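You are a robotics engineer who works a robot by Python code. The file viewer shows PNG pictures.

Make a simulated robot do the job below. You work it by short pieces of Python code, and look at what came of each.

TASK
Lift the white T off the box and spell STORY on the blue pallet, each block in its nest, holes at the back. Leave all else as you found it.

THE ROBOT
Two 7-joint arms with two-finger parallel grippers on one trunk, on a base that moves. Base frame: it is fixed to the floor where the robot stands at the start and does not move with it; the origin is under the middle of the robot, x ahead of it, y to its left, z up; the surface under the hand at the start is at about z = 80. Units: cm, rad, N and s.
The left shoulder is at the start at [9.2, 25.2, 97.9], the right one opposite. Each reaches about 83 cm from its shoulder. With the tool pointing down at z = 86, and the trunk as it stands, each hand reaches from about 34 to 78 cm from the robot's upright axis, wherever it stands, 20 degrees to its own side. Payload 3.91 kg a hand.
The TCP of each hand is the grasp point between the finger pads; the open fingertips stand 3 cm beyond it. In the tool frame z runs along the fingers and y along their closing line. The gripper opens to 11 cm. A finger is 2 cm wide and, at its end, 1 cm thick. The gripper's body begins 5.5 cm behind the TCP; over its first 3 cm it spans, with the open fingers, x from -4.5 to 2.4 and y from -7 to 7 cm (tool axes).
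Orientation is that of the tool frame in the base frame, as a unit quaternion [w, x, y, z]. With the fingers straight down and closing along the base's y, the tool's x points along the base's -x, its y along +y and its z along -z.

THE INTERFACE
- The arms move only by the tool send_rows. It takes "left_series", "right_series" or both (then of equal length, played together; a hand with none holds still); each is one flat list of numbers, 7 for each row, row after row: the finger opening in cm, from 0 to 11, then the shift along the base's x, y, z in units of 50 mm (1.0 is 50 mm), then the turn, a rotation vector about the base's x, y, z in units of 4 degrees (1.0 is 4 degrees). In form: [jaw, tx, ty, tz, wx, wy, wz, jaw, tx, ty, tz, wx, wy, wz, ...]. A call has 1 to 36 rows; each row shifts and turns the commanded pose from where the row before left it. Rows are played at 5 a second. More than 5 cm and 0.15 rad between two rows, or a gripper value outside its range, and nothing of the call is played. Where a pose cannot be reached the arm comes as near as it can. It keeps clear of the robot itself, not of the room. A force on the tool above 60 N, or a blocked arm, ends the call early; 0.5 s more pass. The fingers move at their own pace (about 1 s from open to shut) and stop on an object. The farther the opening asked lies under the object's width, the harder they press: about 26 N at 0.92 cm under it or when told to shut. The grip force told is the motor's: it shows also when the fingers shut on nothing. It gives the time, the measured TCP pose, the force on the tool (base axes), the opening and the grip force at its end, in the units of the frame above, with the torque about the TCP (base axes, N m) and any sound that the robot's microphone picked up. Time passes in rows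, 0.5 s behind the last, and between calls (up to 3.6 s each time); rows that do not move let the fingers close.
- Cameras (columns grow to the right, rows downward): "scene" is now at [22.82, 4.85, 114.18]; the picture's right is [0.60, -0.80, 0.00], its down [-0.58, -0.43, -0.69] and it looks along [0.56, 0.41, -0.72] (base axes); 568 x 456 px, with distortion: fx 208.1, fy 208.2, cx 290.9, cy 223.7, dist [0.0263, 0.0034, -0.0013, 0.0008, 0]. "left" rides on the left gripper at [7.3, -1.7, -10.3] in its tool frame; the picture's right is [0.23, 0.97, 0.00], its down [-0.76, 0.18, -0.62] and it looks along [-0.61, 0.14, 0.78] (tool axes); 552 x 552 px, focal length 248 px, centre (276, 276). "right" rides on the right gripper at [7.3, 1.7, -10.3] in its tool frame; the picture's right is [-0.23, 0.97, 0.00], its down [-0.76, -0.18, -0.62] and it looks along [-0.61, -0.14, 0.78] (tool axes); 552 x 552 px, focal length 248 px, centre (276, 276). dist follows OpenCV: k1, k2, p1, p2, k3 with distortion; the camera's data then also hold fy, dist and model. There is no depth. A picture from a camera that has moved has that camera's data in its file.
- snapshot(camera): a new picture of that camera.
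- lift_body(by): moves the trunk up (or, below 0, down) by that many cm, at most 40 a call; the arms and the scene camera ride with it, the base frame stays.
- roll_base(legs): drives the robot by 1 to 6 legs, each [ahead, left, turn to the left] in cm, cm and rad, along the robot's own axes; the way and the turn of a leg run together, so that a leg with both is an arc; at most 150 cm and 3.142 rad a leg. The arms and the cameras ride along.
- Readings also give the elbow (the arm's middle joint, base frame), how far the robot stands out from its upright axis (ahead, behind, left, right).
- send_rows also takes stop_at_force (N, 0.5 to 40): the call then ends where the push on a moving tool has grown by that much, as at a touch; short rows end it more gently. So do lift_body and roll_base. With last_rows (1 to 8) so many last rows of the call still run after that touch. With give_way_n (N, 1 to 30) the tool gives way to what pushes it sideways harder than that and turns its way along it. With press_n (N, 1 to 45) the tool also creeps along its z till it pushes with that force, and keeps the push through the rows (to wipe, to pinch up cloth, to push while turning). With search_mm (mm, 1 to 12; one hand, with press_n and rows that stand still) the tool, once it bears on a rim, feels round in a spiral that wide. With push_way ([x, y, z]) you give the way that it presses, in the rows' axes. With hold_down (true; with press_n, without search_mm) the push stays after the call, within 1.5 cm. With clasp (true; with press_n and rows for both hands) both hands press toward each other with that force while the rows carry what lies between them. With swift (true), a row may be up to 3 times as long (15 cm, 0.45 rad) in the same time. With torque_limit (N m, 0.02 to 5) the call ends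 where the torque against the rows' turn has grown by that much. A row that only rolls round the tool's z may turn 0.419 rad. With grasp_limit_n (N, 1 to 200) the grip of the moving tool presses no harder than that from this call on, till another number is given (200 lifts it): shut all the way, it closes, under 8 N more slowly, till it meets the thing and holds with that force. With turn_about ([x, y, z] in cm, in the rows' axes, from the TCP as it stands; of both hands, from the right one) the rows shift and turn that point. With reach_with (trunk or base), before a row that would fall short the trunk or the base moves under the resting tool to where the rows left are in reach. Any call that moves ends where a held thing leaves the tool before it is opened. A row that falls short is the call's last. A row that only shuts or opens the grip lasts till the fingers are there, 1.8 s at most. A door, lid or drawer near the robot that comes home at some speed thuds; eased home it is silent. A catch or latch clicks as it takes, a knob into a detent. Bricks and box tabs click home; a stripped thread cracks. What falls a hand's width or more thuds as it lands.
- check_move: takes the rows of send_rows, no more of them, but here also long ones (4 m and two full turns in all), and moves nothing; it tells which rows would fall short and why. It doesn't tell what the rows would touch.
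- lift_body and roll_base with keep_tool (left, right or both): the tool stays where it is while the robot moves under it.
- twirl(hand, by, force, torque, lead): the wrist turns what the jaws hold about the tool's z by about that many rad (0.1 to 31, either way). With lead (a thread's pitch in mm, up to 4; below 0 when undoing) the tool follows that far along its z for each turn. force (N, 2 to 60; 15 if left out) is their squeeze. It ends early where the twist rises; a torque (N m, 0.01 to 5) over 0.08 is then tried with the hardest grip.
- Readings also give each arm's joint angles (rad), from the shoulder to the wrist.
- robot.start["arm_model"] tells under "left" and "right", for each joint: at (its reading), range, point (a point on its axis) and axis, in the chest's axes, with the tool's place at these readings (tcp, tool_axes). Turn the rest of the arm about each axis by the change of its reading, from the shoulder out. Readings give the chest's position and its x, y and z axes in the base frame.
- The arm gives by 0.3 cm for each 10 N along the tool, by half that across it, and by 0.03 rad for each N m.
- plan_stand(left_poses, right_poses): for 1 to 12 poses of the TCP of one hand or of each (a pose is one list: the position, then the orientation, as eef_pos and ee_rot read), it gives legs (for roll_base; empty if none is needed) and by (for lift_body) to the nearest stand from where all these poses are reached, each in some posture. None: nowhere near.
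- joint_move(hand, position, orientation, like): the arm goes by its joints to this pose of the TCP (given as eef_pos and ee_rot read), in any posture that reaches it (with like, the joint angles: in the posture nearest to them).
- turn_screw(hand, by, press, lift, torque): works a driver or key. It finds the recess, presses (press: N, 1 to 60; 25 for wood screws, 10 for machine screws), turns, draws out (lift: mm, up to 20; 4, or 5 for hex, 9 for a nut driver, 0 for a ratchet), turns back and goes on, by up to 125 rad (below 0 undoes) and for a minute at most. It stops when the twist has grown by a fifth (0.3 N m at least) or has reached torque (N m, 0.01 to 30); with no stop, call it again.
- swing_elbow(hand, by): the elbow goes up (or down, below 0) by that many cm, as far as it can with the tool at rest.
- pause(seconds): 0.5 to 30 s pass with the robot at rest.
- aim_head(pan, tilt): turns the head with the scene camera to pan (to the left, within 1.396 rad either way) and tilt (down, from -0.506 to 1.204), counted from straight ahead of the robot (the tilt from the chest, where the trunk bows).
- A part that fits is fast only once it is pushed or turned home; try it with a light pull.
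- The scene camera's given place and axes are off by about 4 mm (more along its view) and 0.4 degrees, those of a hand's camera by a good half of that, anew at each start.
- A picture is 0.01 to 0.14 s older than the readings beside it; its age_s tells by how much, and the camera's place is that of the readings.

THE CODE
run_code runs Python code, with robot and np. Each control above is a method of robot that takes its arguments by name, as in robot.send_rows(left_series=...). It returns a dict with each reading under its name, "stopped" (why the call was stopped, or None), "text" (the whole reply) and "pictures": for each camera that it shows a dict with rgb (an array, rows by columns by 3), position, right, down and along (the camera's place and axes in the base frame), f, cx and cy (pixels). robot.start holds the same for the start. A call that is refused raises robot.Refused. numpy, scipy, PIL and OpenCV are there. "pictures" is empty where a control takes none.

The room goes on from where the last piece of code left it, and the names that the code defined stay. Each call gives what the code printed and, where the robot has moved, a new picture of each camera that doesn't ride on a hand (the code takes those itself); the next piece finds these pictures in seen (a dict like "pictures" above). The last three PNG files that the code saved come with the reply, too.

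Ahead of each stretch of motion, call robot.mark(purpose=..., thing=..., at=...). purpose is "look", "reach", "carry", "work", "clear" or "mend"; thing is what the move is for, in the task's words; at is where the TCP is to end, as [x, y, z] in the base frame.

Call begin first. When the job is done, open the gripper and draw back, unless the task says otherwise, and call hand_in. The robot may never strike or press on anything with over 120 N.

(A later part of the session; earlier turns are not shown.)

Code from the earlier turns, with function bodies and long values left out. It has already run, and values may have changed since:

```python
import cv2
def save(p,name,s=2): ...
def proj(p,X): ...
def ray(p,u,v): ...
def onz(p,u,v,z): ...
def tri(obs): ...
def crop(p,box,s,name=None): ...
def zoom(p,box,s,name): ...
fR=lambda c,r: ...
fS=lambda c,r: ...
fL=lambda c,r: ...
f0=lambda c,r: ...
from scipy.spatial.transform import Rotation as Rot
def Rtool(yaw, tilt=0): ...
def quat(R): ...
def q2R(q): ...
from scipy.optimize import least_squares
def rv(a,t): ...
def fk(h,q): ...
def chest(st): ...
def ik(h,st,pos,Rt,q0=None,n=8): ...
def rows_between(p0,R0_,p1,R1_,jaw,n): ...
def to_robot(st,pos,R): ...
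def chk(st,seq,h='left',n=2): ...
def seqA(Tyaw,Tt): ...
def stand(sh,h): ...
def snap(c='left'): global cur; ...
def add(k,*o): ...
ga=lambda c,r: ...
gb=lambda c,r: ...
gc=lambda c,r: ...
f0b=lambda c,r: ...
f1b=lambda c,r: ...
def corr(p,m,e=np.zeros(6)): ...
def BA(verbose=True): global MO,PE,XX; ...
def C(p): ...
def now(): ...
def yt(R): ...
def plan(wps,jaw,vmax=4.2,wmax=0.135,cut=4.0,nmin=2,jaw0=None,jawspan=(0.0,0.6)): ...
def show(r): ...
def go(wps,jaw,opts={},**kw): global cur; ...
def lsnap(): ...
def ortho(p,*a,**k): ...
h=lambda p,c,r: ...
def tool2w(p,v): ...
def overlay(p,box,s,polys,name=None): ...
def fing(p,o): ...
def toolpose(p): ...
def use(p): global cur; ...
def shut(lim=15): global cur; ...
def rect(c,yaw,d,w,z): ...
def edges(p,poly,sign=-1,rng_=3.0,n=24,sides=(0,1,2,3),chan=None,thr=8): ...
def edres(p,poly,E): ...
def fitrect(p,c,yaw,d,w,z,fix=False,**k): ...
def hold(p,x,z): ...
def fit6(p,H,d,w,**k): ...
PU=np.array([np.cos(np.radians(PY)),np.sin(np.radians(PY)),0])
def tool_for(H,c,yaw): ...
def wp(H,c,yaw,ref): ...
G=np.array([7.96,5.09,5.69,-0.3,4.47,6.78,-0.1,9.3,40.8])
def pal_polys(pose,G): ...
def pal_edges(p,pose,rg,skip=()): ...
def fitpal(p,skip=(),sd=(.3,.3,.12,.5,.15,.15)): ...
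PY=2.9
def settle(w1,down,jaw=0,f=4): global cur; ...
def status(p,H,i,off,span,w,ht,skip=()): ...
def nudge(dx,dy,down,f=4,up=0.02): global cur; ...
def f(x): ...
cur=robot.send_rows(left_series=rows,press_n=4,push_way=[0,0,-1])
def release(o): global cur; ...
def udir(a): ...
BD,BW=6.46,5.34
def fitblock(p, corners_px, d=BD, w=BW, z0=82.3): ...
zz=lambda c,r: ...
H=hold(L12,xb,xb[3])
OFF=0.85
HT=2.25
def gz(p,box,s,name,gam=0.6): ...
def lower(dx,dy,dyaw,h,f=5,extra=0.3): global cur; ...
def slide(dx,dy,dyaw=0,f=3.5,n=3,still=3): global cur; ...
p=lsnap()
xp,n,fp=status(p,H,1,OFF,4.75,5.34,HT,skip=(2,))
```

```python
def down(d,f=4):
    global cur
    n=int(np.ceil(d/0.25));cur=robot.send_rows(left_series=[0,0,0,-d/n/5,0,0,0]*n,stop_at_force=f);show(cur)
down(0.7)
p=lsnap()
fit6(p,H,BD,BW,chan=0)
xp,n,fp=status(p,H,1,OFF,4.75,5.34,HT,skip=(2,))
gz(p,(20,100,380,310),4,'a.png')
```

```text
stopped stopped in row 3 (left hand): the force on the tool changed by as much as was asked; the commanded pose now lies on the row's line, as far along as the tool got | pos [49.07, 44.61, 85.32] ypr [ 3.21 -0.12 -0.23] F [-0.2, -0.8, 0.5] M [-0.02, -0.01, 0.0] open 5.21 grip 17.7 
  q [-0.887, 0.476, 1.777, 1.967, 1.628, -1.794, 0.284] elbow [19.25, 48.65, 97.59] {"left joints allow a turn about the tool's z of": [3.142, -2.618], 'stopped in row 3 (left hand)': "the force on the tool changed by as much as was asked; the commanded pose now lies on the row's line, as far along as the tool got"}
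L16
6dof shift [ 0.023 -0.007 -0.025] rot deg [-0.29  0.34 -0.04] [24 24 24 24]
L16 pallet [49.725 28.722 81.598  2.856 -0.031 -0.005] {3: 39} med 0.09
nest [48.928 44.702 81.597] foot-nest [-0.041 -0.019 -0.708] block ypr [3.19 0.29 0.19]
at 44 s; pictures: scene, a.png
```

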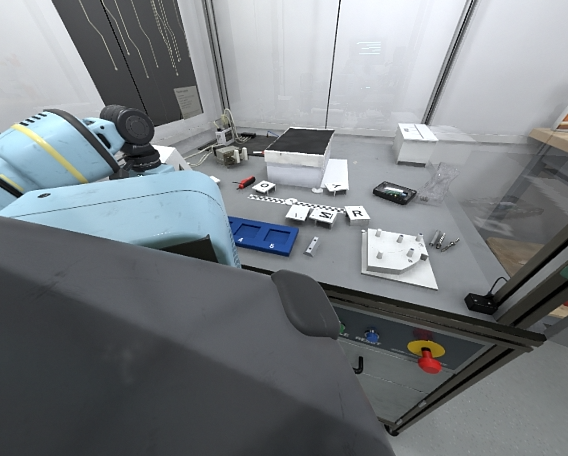

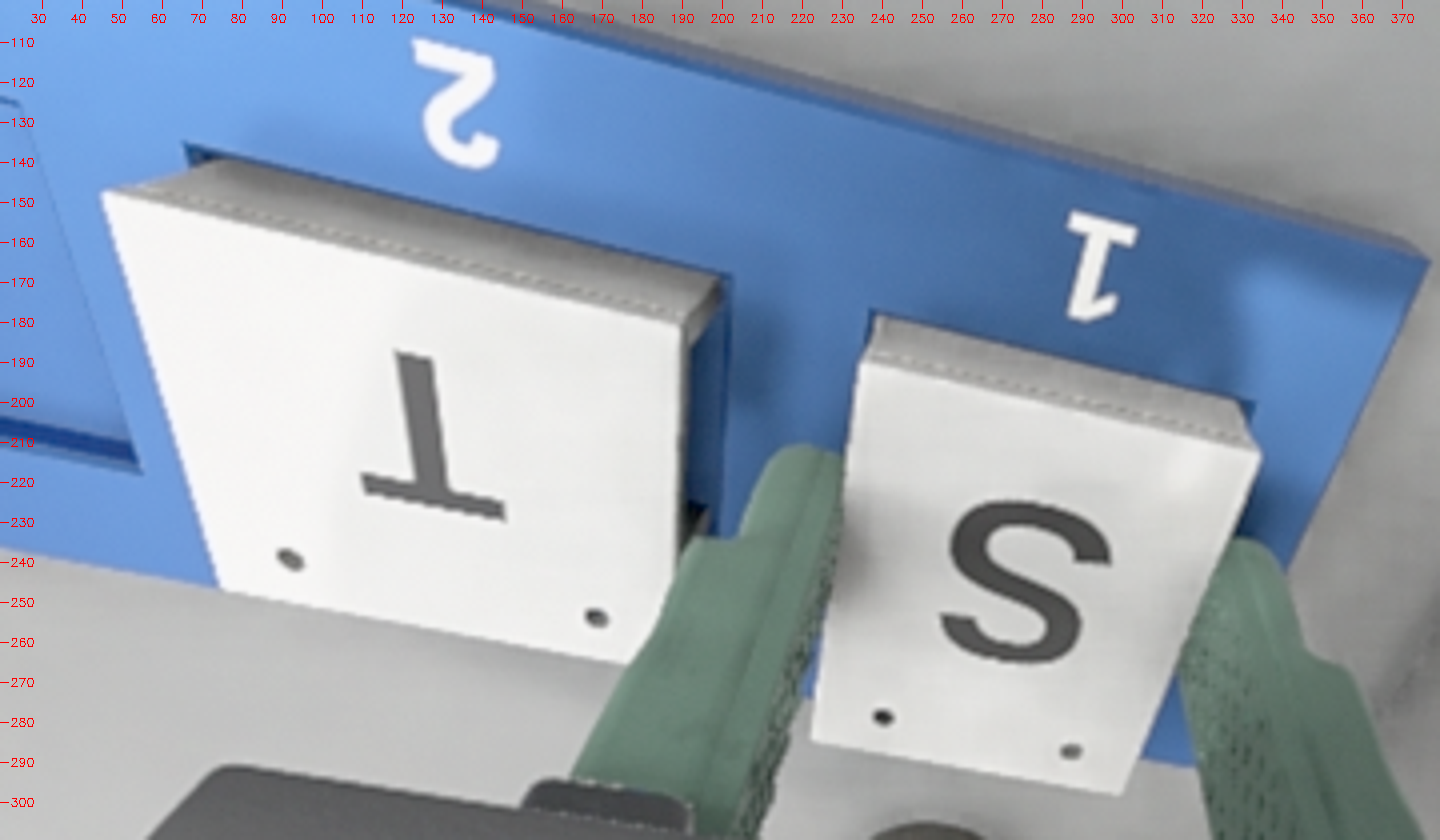

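```python
t,_=now()
wps=[(t+[0,0,4.6],3,0),([52.5,32,90.3],-4,4),([71.7,26.4,88.1],-13.9,12)]
print(robot.check_move(left_series=plan(wps,7.4,cut=3))['text'])
robot.mark(purpose="clear",thing="block S in nest 1",at=list(map(float,wps[0][0])))
release(6.1)
robot.mark(purpose="reach",thing="block O",at=[72.45,26.2,84.35])
go(wps,7.4,cut=3,jaw0=6.1,jawspan=(0.25,0.6))
p=lsnap();save(p,'a.png',2)
xo=fitrect(p,[72.47,26.21],166.1,BD,BW,82.35,r0=7,chan=0)
```

```text
every row is in reach
stopped None | pos [49.15, 44.65, 85.26] ypr [ 3.21 -0.12 -0.23] F [-0.4, 0.0, 0.1] M [0.02, 0.02, 0.01] open 6.1 grip 0.1 
  q [-0.887, 0.48, 1.777, 1.962, 1.628, -1.794, 0.284] elbow [19.24, 48.48, 97.2] {'left_mean force': [-0.14, 0.03, 0.19], 'right_mean force': [0.03, -0.39, -0.07], "left joints allow a turn about the tool's z of": [3.142, -2.618]}
11 rows stopped None | pos [71.65, 26.17, 88.23] ypr [-14.36  11.99   0.35] F [-0.4, -0.2, 0.9] M [0.02, -0.01, 0.02] open 7.5 grip 0.0 
  q [-0.838, 1.208, 1.784, 1.639, 1.475, -1.677, 0.356] elbow [42.4, 41.96, 98.18] {"left joints allow a turn about the tool's z of": [3.316, -2.618]}
L17
L17 rect [ 72.376  26.302 166.299   6.687   5.369] n [24 24 23 24] med 0.08
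at 47 s; pictures: scene, a.png
```

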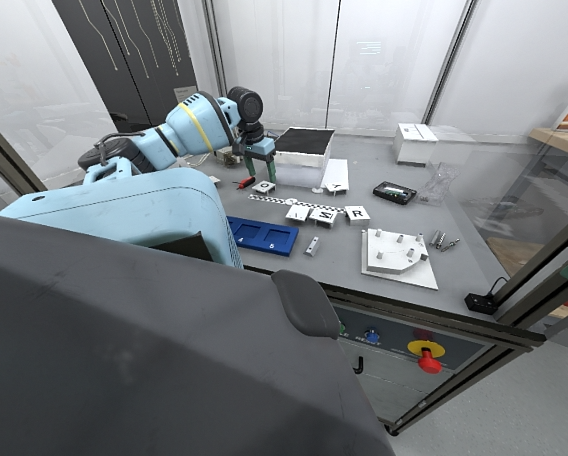

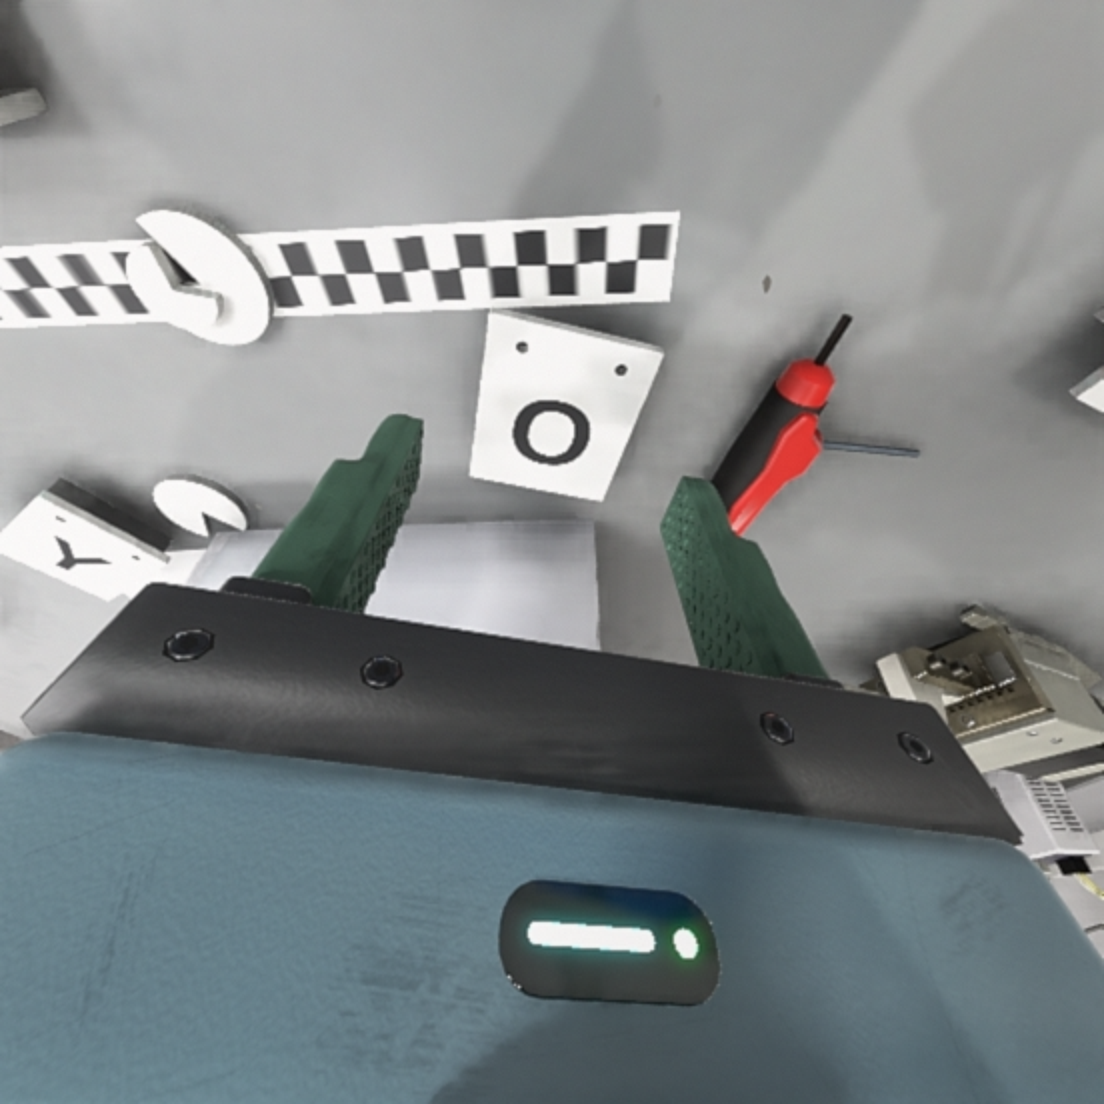

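```python
use(L17)
c=np.r_[xo[:2],82.35]-(0.11+0.4)*udir(xo[2]);zt=Rtool(xo[2]-180,12)[:,2];g=c-2.05*zt;print(g)
if go([(g,xo[2]-180,12)],6.8,vmax=2.0): shut(20)
p=lsnap();save(p,'a.png',2);zoom(p,(200,160,360,320),7,'b.png')
```

```text
tool by picture [71.52 26.41 88.28] [-14.3   12.01   0.39]
[72.45697176 26.28176628 84.35520258]
5 rows stopped None | pos [72.72, 26.22, 84.17] ypr [-13.72  12.06  -0.28] F [-0.5, 0.3, -0.3] M [0.05, 0.02, 0.01] open 6.8 grip 0.0 
  q [-0.773, 1.21, 1.628, 1.613, 1.456, -1.576, 0.353] elbow [42.35, 41.79, 96.53] {"left joints allow a turn about the tool's z of": [3.316, -2.618]}
stopped None | pos [72.72, 26.23, 84.17] ypr [-13.58  11.95  -0.43] F [-0.6, -0.4, -0.2] M [-0.01, 0.01, -0.03] open 5.22 grip 14.1 
  q [-0.773, 1.21, 1.628, 1.613, 1.456, -1.576, 0.353] elbow [42.35, 41.79, 96.53] {'left_mean force': [0.11, -0.04, -0.18], 'right_mean force': [-0.07, 0.03, -0.32], "left joints allow a turn about the tool's z of": [3.316, -2.618]}
L18
at 49 s; pictures: scene, a.png, b.png
```

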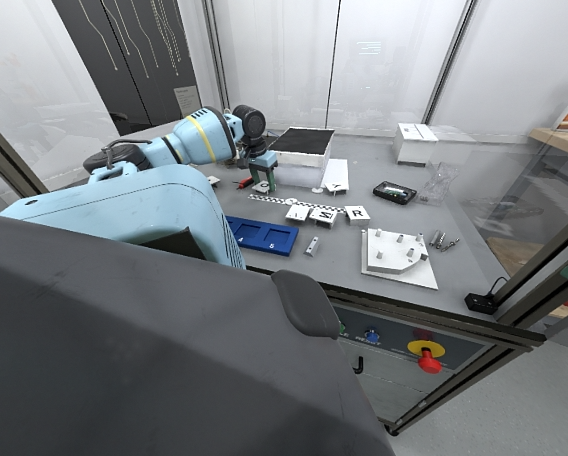

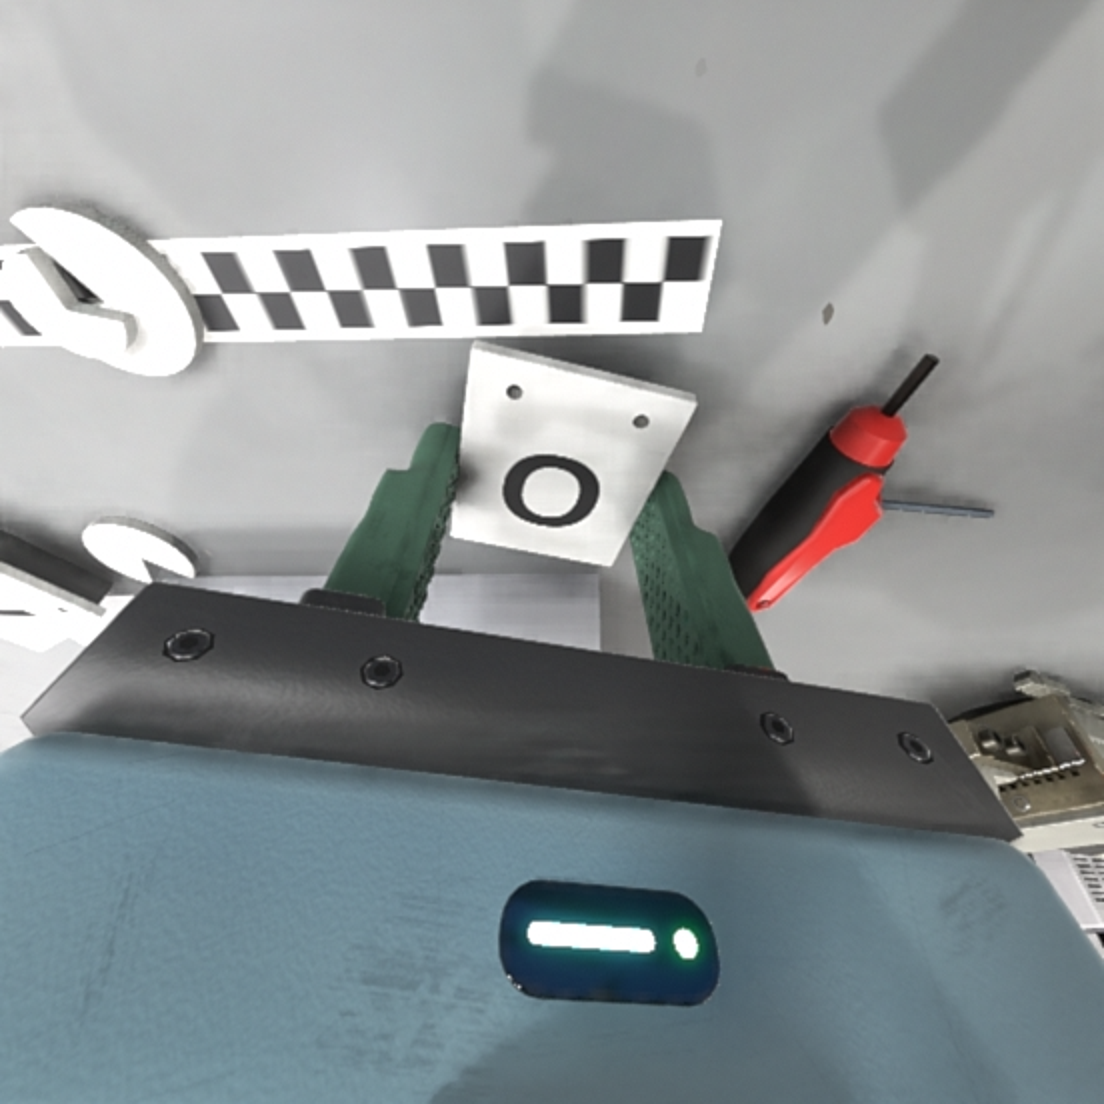

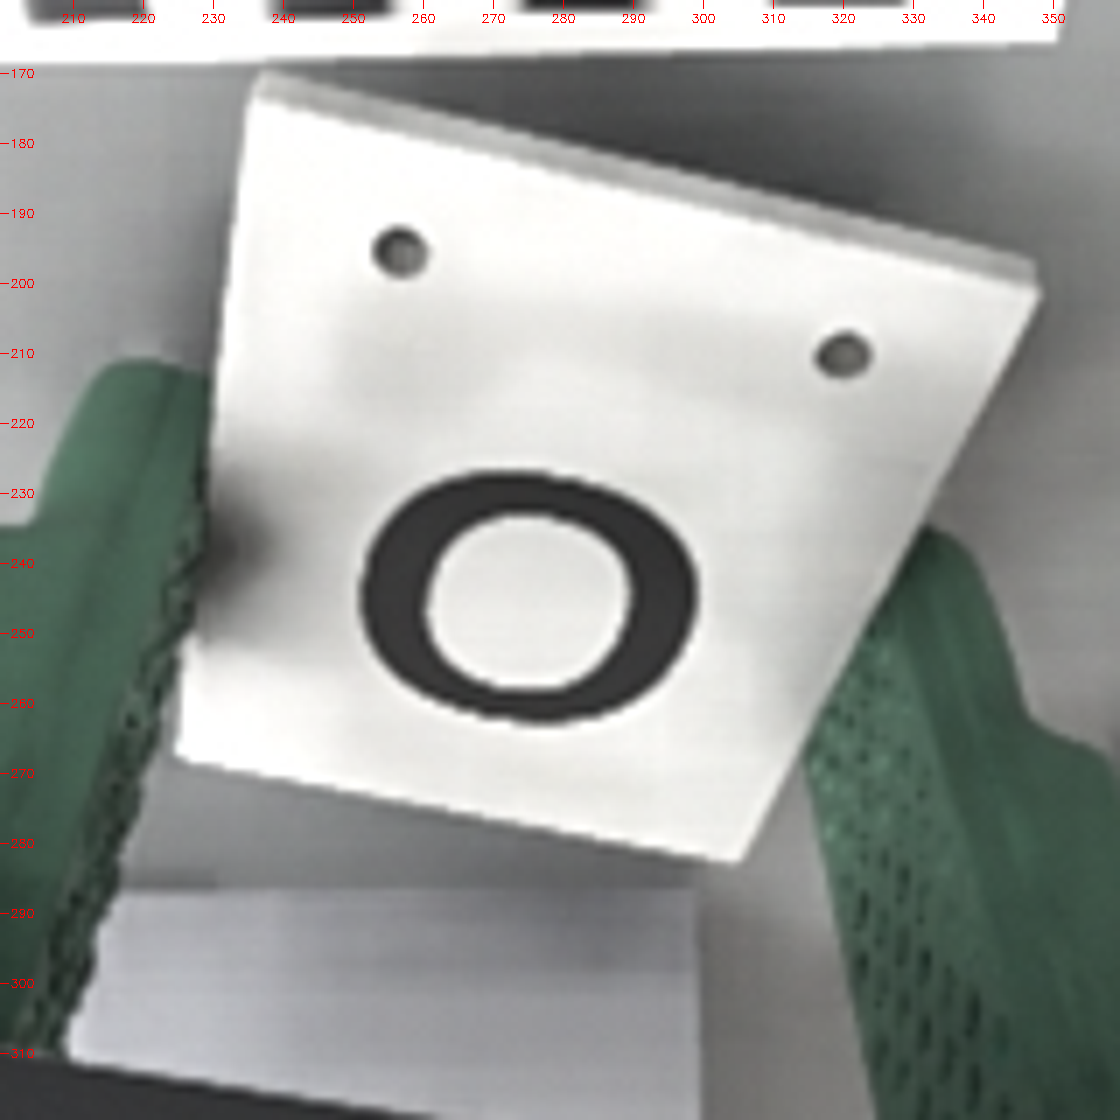

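```python
zz=lambda c,r:(200+c/7,160+r/7)
xb=fitblock(L18,[zz(175,756),zz(740,865),zz(1043,292),zz(250,97)])
fitrect(L18,xb[:2],xb[2],BD,BW,xb[3],r0=2,chan=0)
H=hold(L18,xb,xb[3]);print(H[0]);fit6(L18,H,BD,BW,chan=0)
PAL=np.array([49.70,28.72,81.55,2.92,0,0])
n3=pal_polys(PAL,G)[2].mean(0)
w=wp(H,n3+OFF*PU+[0,0,HT+0.7],PY,-177);print(w)
robot.mark(purpose="carry",thing="block O to nest 3 of the blue pallet",at=list(map(float,w[0]-[0,0,1.45])))
use(L18);t,_=now()
go([(t+[-1.2,0.2,4.2],-16,12),(np.r_[w[0][:2],89.3],*w[1:]),w],0,cut=2.5,wmax=0.145)
p=lsnap();save(p,'a.png',2)
```

```text
L18 block [ 72.492  26.447 166.419  82.361] [24 24 24 23] 0.1
L18 rect [ 72.497  26.446 166.43    6.476   5.331] n [24 24 24 22] med 0.1
[0.54456288 0.0118793  1.686674  ]
6dof shift [-0.006  0.001  0.008] rot deg [ 0.16  0.19 -0.07] [24 24 24 22]
(array([50.36801178, 28.75627318, 86.26317739]), np.float64(-176.9726316435039), np.float64(12.031533449896248), np.float64(-0.3577092345449951))
tool by picture [72.67 26.4  84.12] [-13.45  12.03  -0.36]
23 rows stopped None | pos [50.37, 28.39, 86.44] ypr [-177.32   12.28   -0.29] F [-1.1, 0.1, -0.2] M [-0.01, 0.02, 0.04] open 5.19 grip 18.1 
  q [-0.867, 0.833, 1.782, 2.154, 1.845, -1.953, -2.264] elbow [31.31, 47.42, 97.54] {"left joints allow a turn about the tool's z of": [0.698, -5.236]}
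L19
at 54 s; pictures: scene, a.png
```

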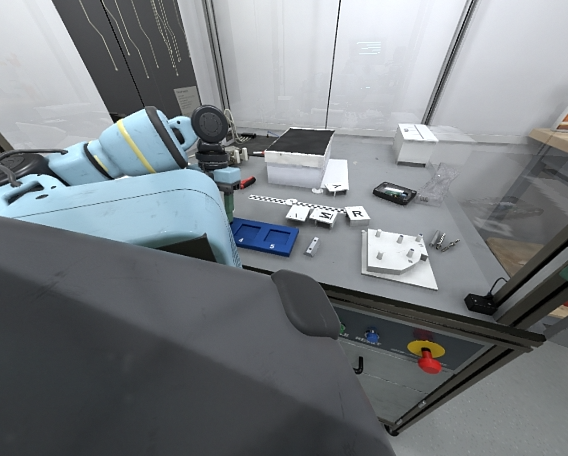

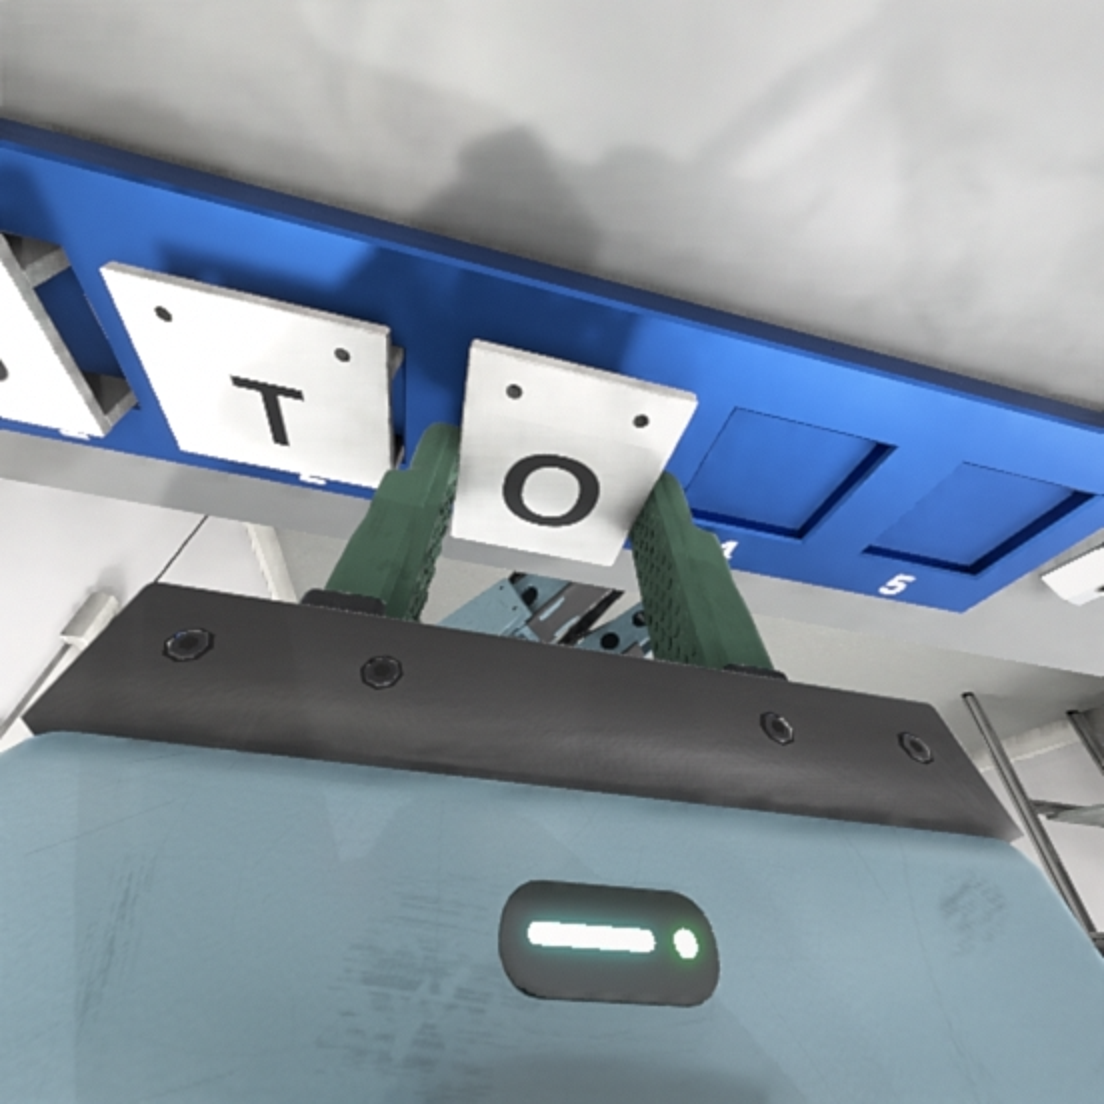

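```python
p=lsnap()
for q in (L19,p):
    fit6(q,H,BD,BW,chan=0)
    xp,n,fp=status(q,H,3,OFF,4.75,5.34,HT,skip=(1,2,3));print(toolpose(q)[0])
G[6:]=[-0.11,9.35,40.75]
t,R=toolpose(p)
overlay(p,(0,50,552,320),3,[fp,t+R@H[0]+rect([0,0],0,BD,BW,0)@(R@H[1]).T]+pal_polys(xp,G),'c.png')
```

```text
L20
6dof shift [0.009 0.001 0.002] rot deg [-0.14  0.09 -0.05] [24 24 24 24]
L19 pallet [49.511 28.603 81.241  2.951 -0.138  0.035] {4: 85, 5: 75} med 0.25
nest [49.511 28.603 81.241] foot-nest [0.166 0.007 1.106] block ypr [2.68 0.15 0.01]
[50.35688273 28.64231423 86.35846794]
6dof shift [0.009 0.    0.001] rot deg [-0.14  0.08 -0.08] [24 24 24 24]
L20 pallet [49.51  28.601 81.24   2.956 -0.142  0.032] {4: 85, 5: 75} med 0.25
nest [49.51  28.601 81.24 ] foot-nest [0.168 0.009 1.108] block ypr [2.68 0.15 0.01]
[50.35688273 28.64231423 86.35846794]
at 54 s; pictures: c.png
```

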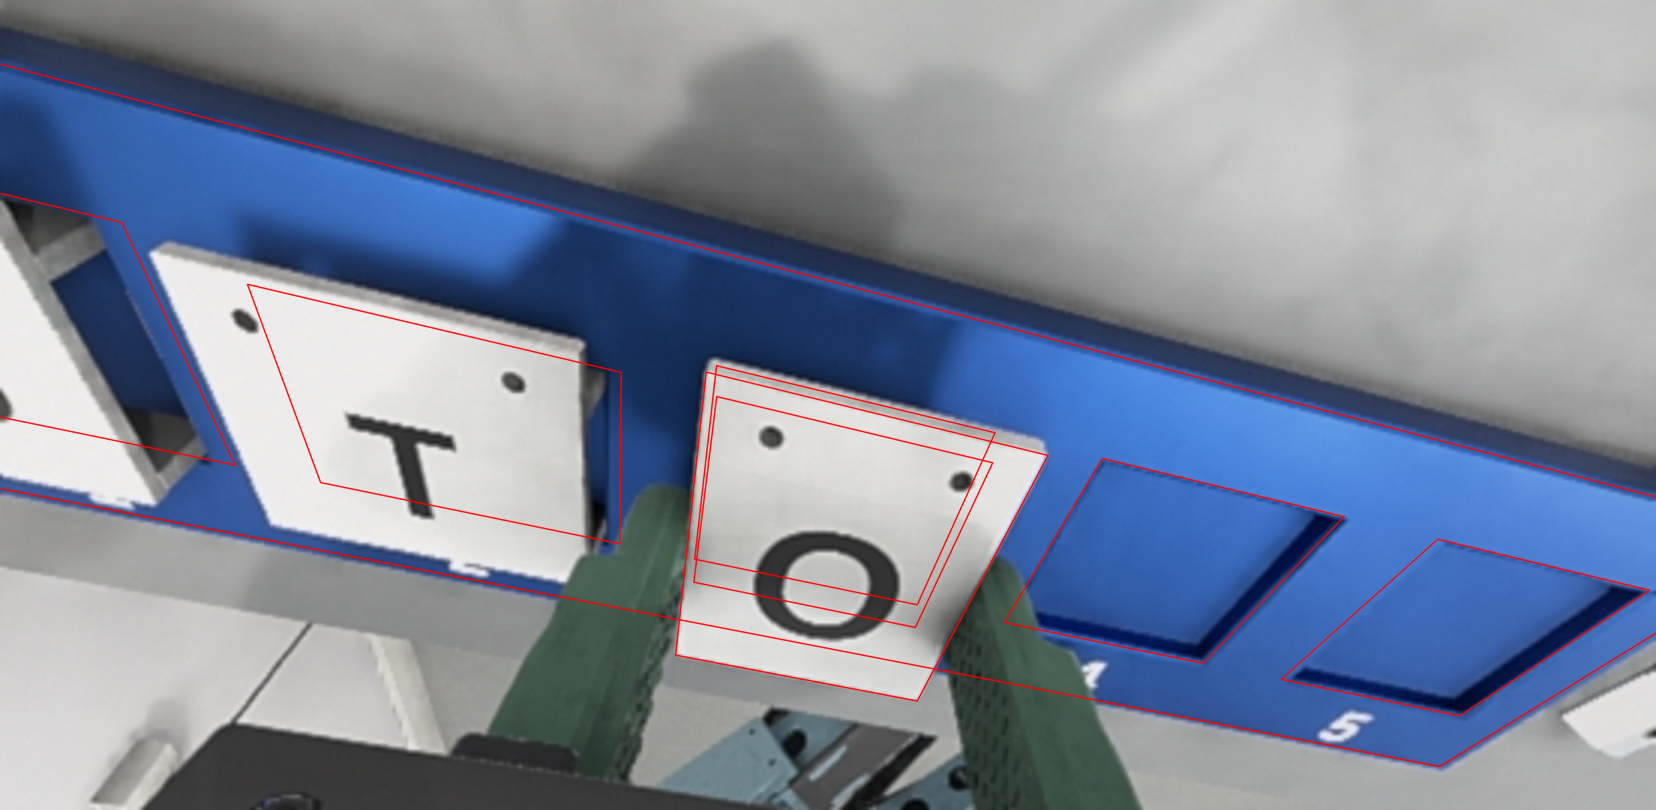

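```python
gz(L20,(0,100,220,260),7,'a.png');gz(L20,(335,180,552,320),7,'b.png')
```

```text
at 54 s; pictures: a.png, b.png
```

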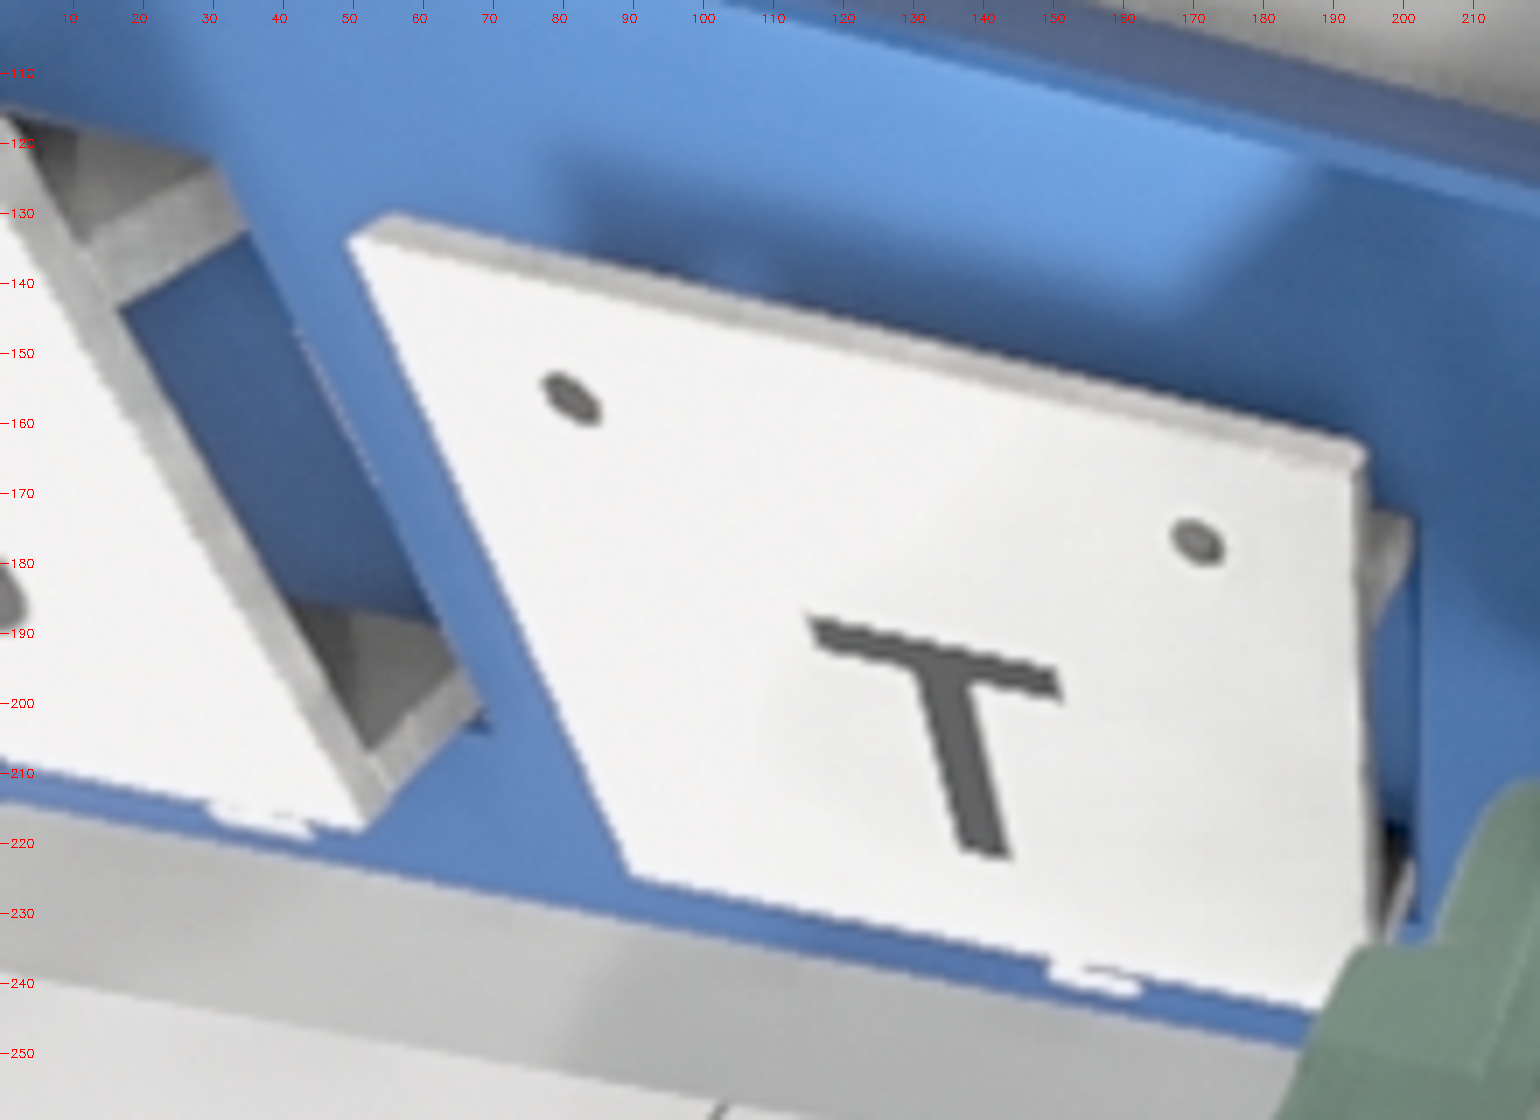

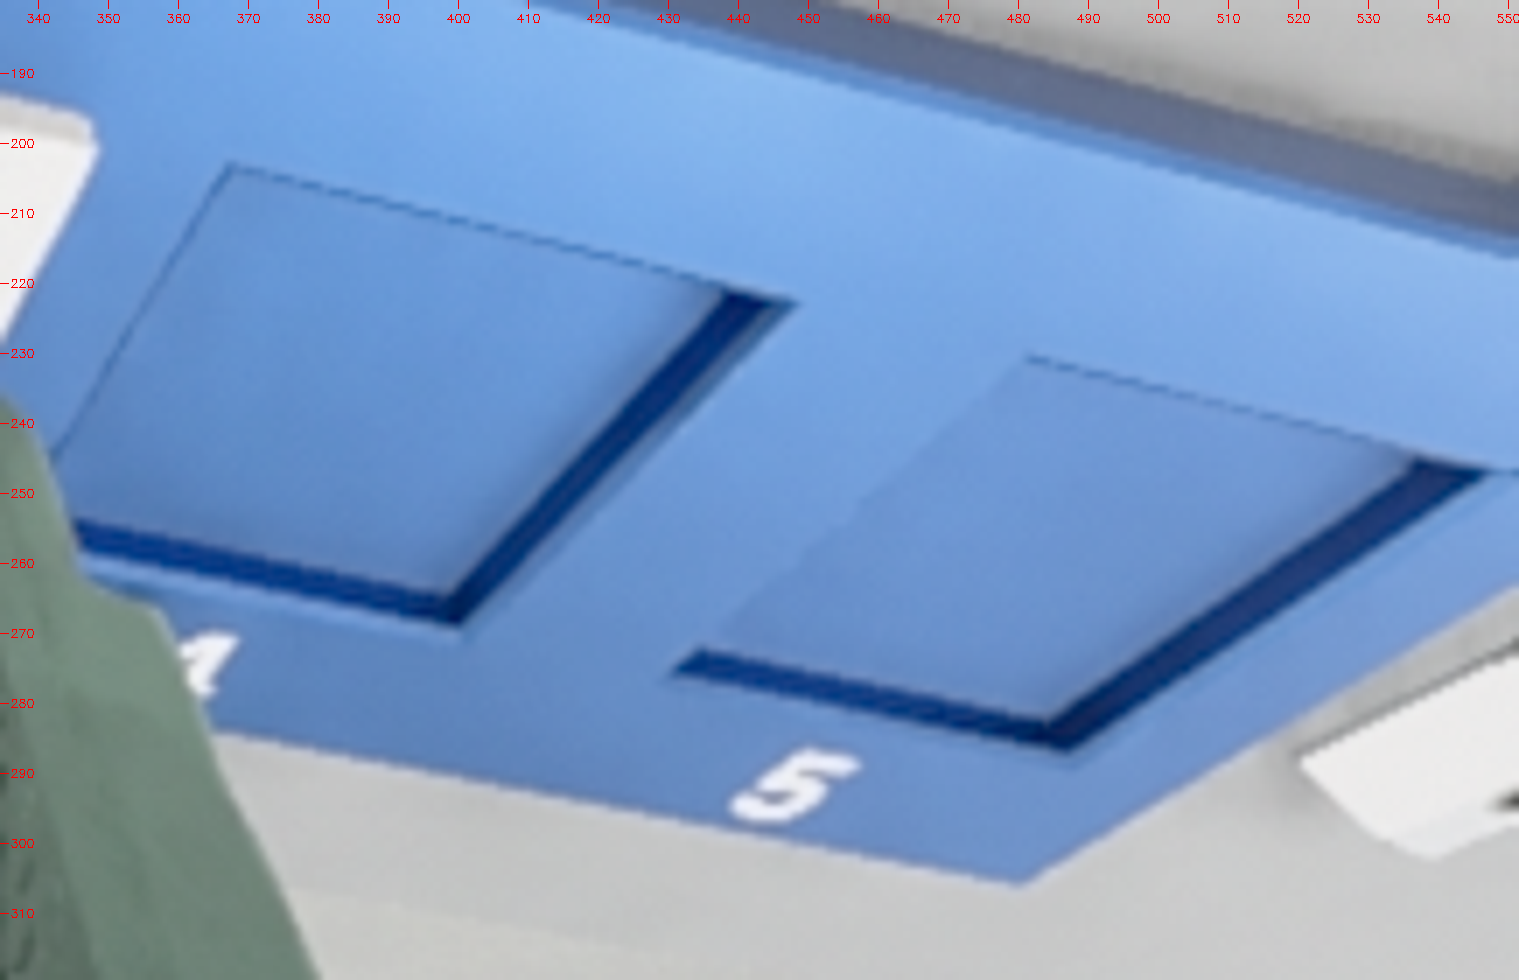

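```python
CI={'FL':0,'FR':1,'BR':2,'BL':3}
def manual(p,obs,H,i):
    Gm=G-np.r_[0,.04,.04,0,.04,.04,0,0,0]
    def f(x):
        PP=pal_polys(x,Gm);return np.r_[np.concatenate([proj(C(p),PP[k-1][CI[c]])-uv for k,c,uv in obs])/.5,(x-PAL)/[.3,.3,.15,.5,.25,.25]]
    s=least_squares(f,PAL);xp=s.x;print(p['name'],xp.round(3),(s.fun[:-6]*.5).round(1))
    t,R=toolpose(p);Bc=t+R@H[0];BR=R@H[1];foot=Bc+BR@[-OFF,0,-HT];n=pal_polys(xp,G)[i-1].mean(0)
    print('foot-nest',(foot-n).round(3),'block ypr',Rot.from_matrix(BR).as_euler('ZYX',degrees=True).round(2));return xp,foot-n
za=lambda c,r:np.array([c/7,100+r/7]);zb=lambda c,r:np.array([335+c/7,180+r/7])
xp,d=manual(L20,[(1,'BR',za(214,158)),(1,'FR',za(496,737)),(2,'BR',za(1422,514)),(2,'FR',za(1421,925)),(4,'BL',zb(228,160)),(4,'BR',zb(804,303)),(4,'FR',zb(468,642)),(5,'BL',zb(1027,352)),(5,'FR',zb(1075,768)),(5,'FL',zb(655,688))],H,3)
XP20=xp
Rp=Rot.from_euler('ZYX',xp[3:],degrees=True).as_matrix()
print('pal FR',(Rp.T@(onz(C(L20),*zb(1025,888),xp[2])-xp[:3])).round(2))
```

```text
L20 [49.687 28.743 81.59   2.922  0.079  0.175] [ 0.  -0.2  0.2 -0.1 -0.4  0.3 -0.  -0.2  0.3  0.4 -0.3 -0.5 -0.1  0.5  0.1  0.2  0.1  0.1  0.1 -0.6]
foot-nest [-0.009 -0.133  0.757] block ypr [2.68 0.15 0.01]
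pal FR [ -4.69 -20.23   0.06]
at 54 s; pictures: none, as the robot has not moved
```

```python
lower(0.01,0.06,0.1,0.76,f=4)
p=lsnap()
fit6(p,H,BD,BW,chan=0)
def track(p,pref,xref,H,i):
    # align the pallet's top face in p with a picture in which its pose is known
    def mask(q):
        rgb=q['rgb'].astype(float);return cv2.erode(((rgb[...,2]>rgb[...,0]*1.35+5)&(rgb[...,2]>rgb[...,1]*1.2)).astype(np.uint8),np.ones((5,5),np.uint8))
    return None
gz(p,(0,100,220,260),7,'a.png');gz(p,(335,180,552,320),7,'b.png')
```

```text
stopped stopped in row 7 (left hand): the force on the tool changed by as much as was asked; the commanded pose now lies on the row's line, as far along as the tool got | pos [50.2, 28.69, 84.99] ypr [-176.96   12.16   -0.44] F [0.0, -0.8, 0.5] M [0.04, 0.02, 0.0] open 5.19 grip 17.8 
  q [-0.859, 0.817, 1.733, 2.166, 1.812, -1.92, -2.276] elbow [30.57, 47.86, 96.88] {"left joints allow a turn about the tool's z of": [0.698, -5.236], 'stopped in row 7 (left hand)': "the force on the tool changed by as much as was asked; the commanded pose now lies on the row's line, as far along as the tool got"}
L21
6dof shift [ 0.006  0.002 -0.006] rot deg [-0.19  0.11  0.  ] [24 24 24 24]
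at 56 s; pictures: scene, a.png, b.png
```

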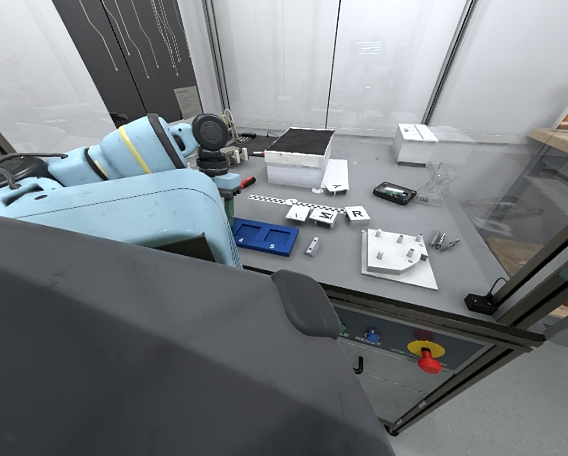

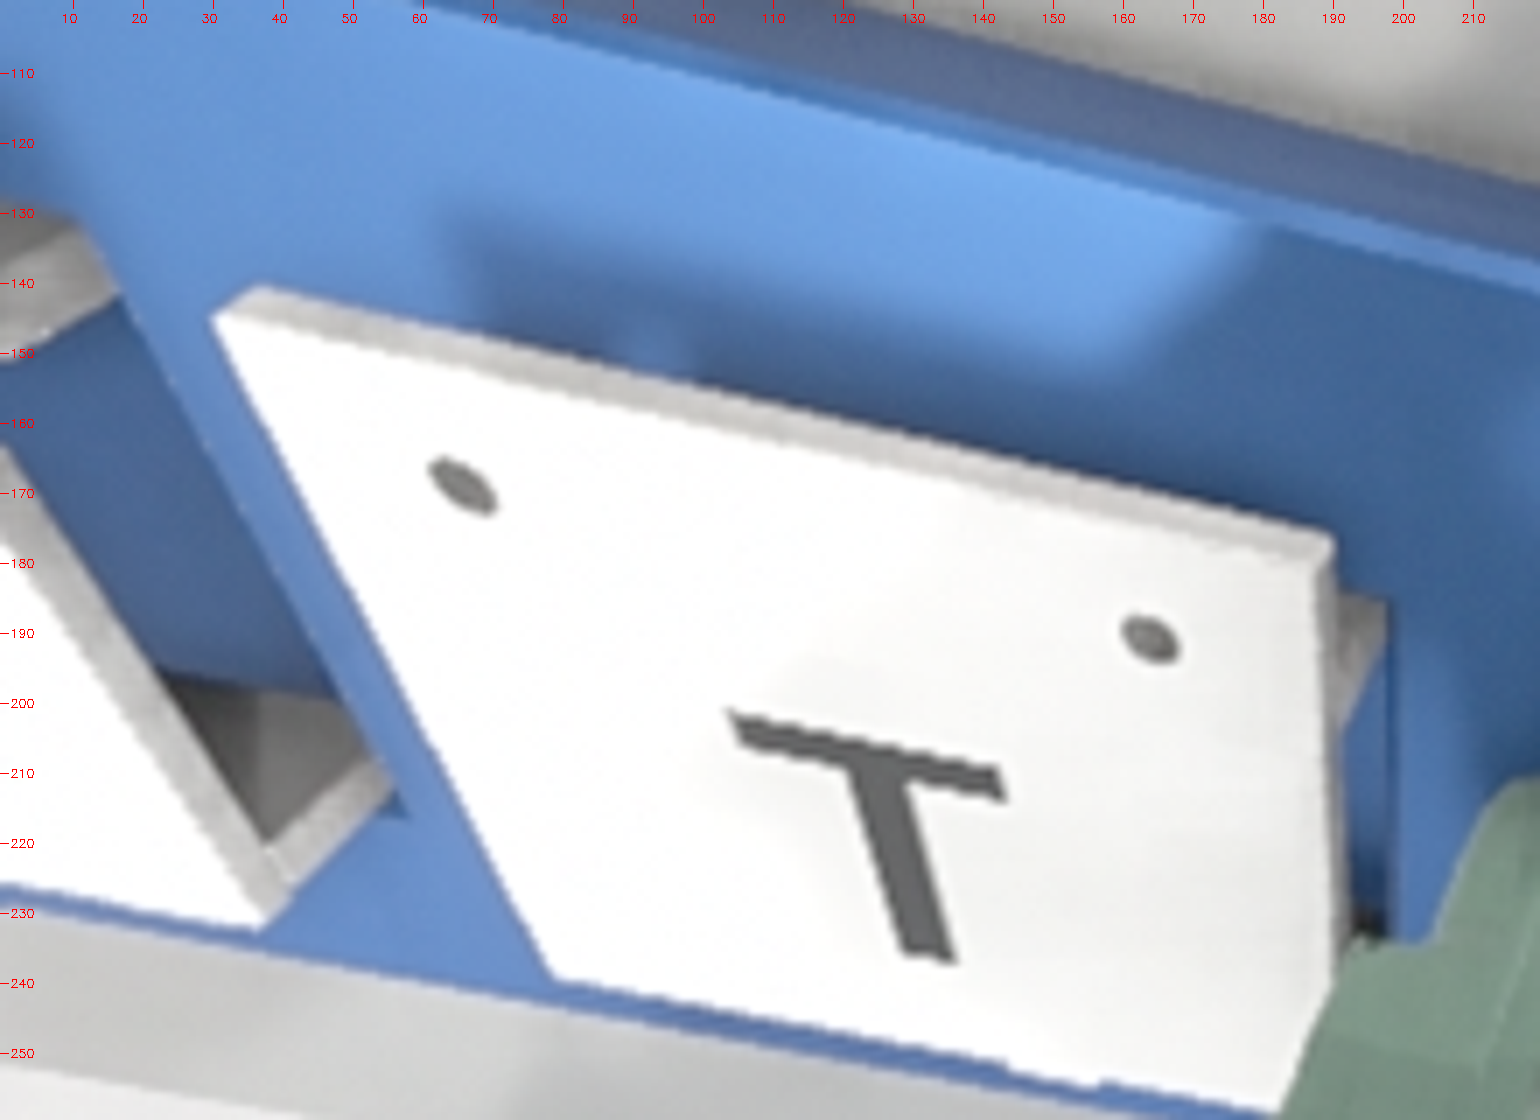

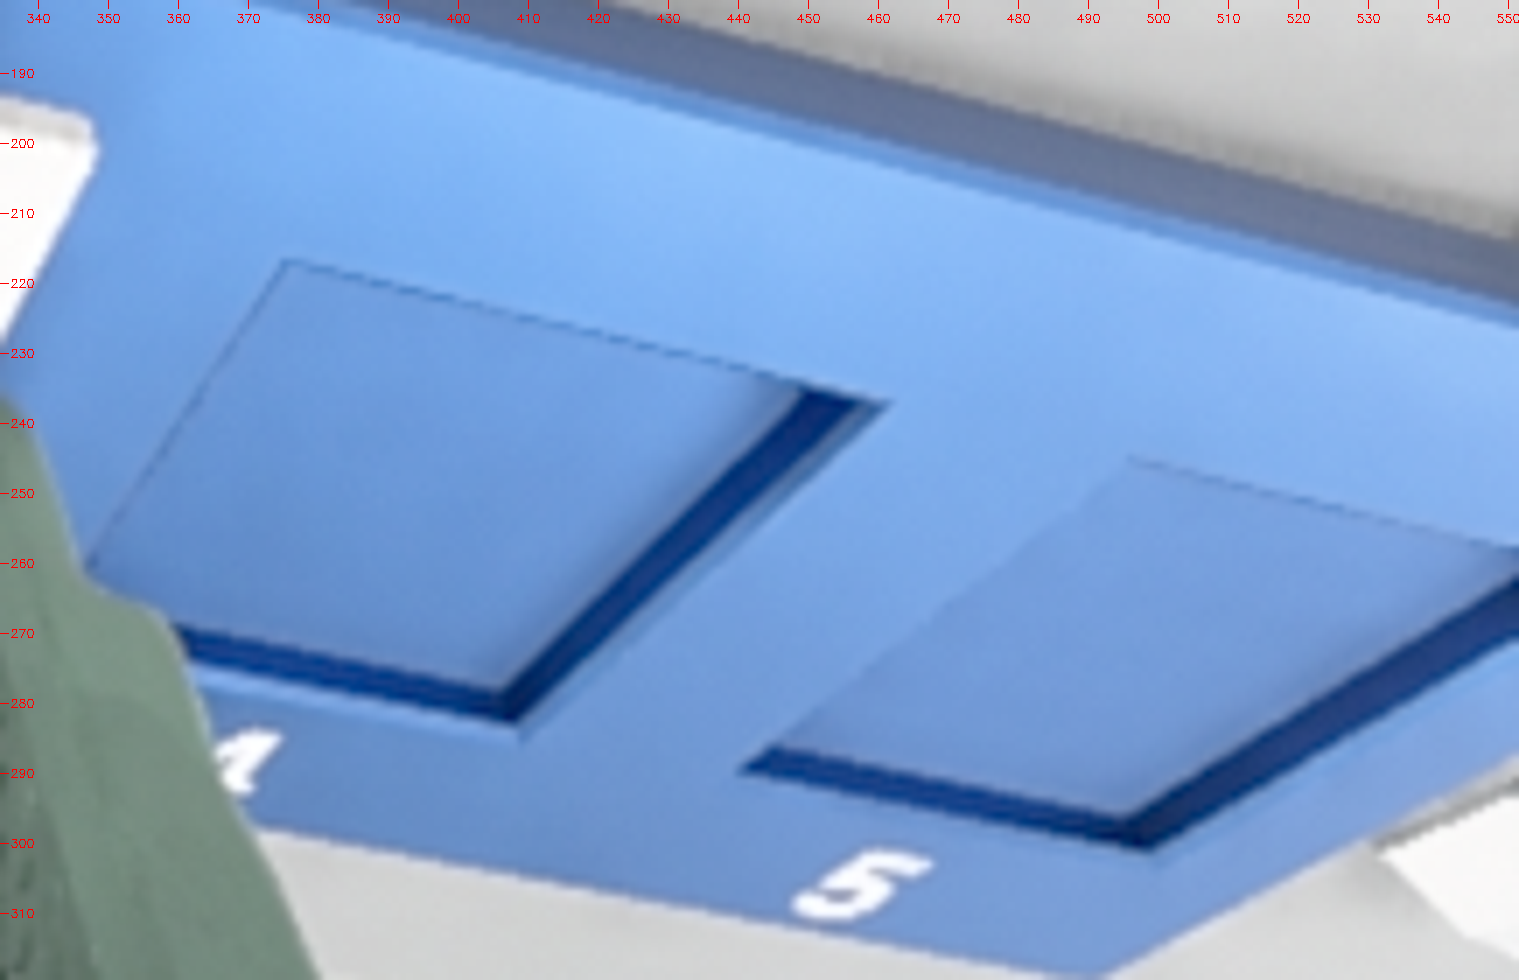

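```python
xp,d=manual(L21,[(1,'BR',za(74,214)),(1,'FR',za(412,822)),(2,'BR',za(1396,601)),(4,'BL',zb(284,257)),(4,'BR',zb(896,402)),(4,'FR',zb(524,743)),(5,'BL',zb(1129,456))],H,3)
t,_=now()
wps=[(t+[0.3,0,4.4],-177,12),([66.15,-4.9,88.3],-68,0)]
print(robot.check_move(left_series=plan(wps+[([50.95,20.8,89],-87,0),([50.95,20.8,85],-87,0)],8.4,cut=2))['text'])
if d[2]<-0.6:
    robot.mark(purpose="clear",thing="block O in nest 3",at=list(map(float,wps[0][0])))
    release(6.1)
    robot.mark(purpose="reach",thing="block R",at=[66.18,-4.98,84.35])
    go(wps,8.4,cut=2.0,jaw0=6.1,jawspan=(0.25,0.6))
    p=lsnap();save(p,'a.png',2)
    xr=fitrect(p,[66.18,-4.98],22,BD,BW,82.35,r0=7,chan=0)
```

```text
L21 [49.89  28.668 81.623  2.881  0.044  0.152] [ 0.2  0.3 -0.1 -0.3 -0.4 -0.2  0.6  0.2 -0.4 -0.2 -0.4  0.1  0.3  0.1]
foot-nest [-0.155  0.01  -0.686] block ypr [ 2.81  0.14 -0.04]
every row is in reach
stopped None | pos [50.2, 28.68, 84.98] ypr [-176.96   12.16   -0.44] F [0.5, 0.4, 0.5] M [-0.06, 0.02, 0.0] open 6.12 grip 0.0 
  q [-0.859, 0.817, 1.733, 2.166, 1.812, -1.92, -2.276] elbow [30.57, 47.86, 96.88] {'left_mean force': [0.36, 0.3, 0.11], 'right_mean force': [-0.31, 0.14, 0.27], "left joints allow a turn about the tool's z of": [0.698, -5.236]}
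18 rows stopped None | pos [66.22, -4.74, 88.21] ypr [-67.82  -0.03   0.25] F [0.4, 0.6, -0.3] M [0.01, 0.01, -0.02] open 8.46 grip 0.1 
  q [-0.775, 1.902, 1.637, 1.576, 1.618, -1.785, 0.082] elbow [54.37, 22.97, 100.31] {"left joints allow a turn about the tool's z of": [2.967, -2.793]}
L22
L22 rect [66.124 -5.003 22.271  6.402  5.305] n [24 24 24 24] med 0.1
at 61 s; pictures: scene, a.png
```

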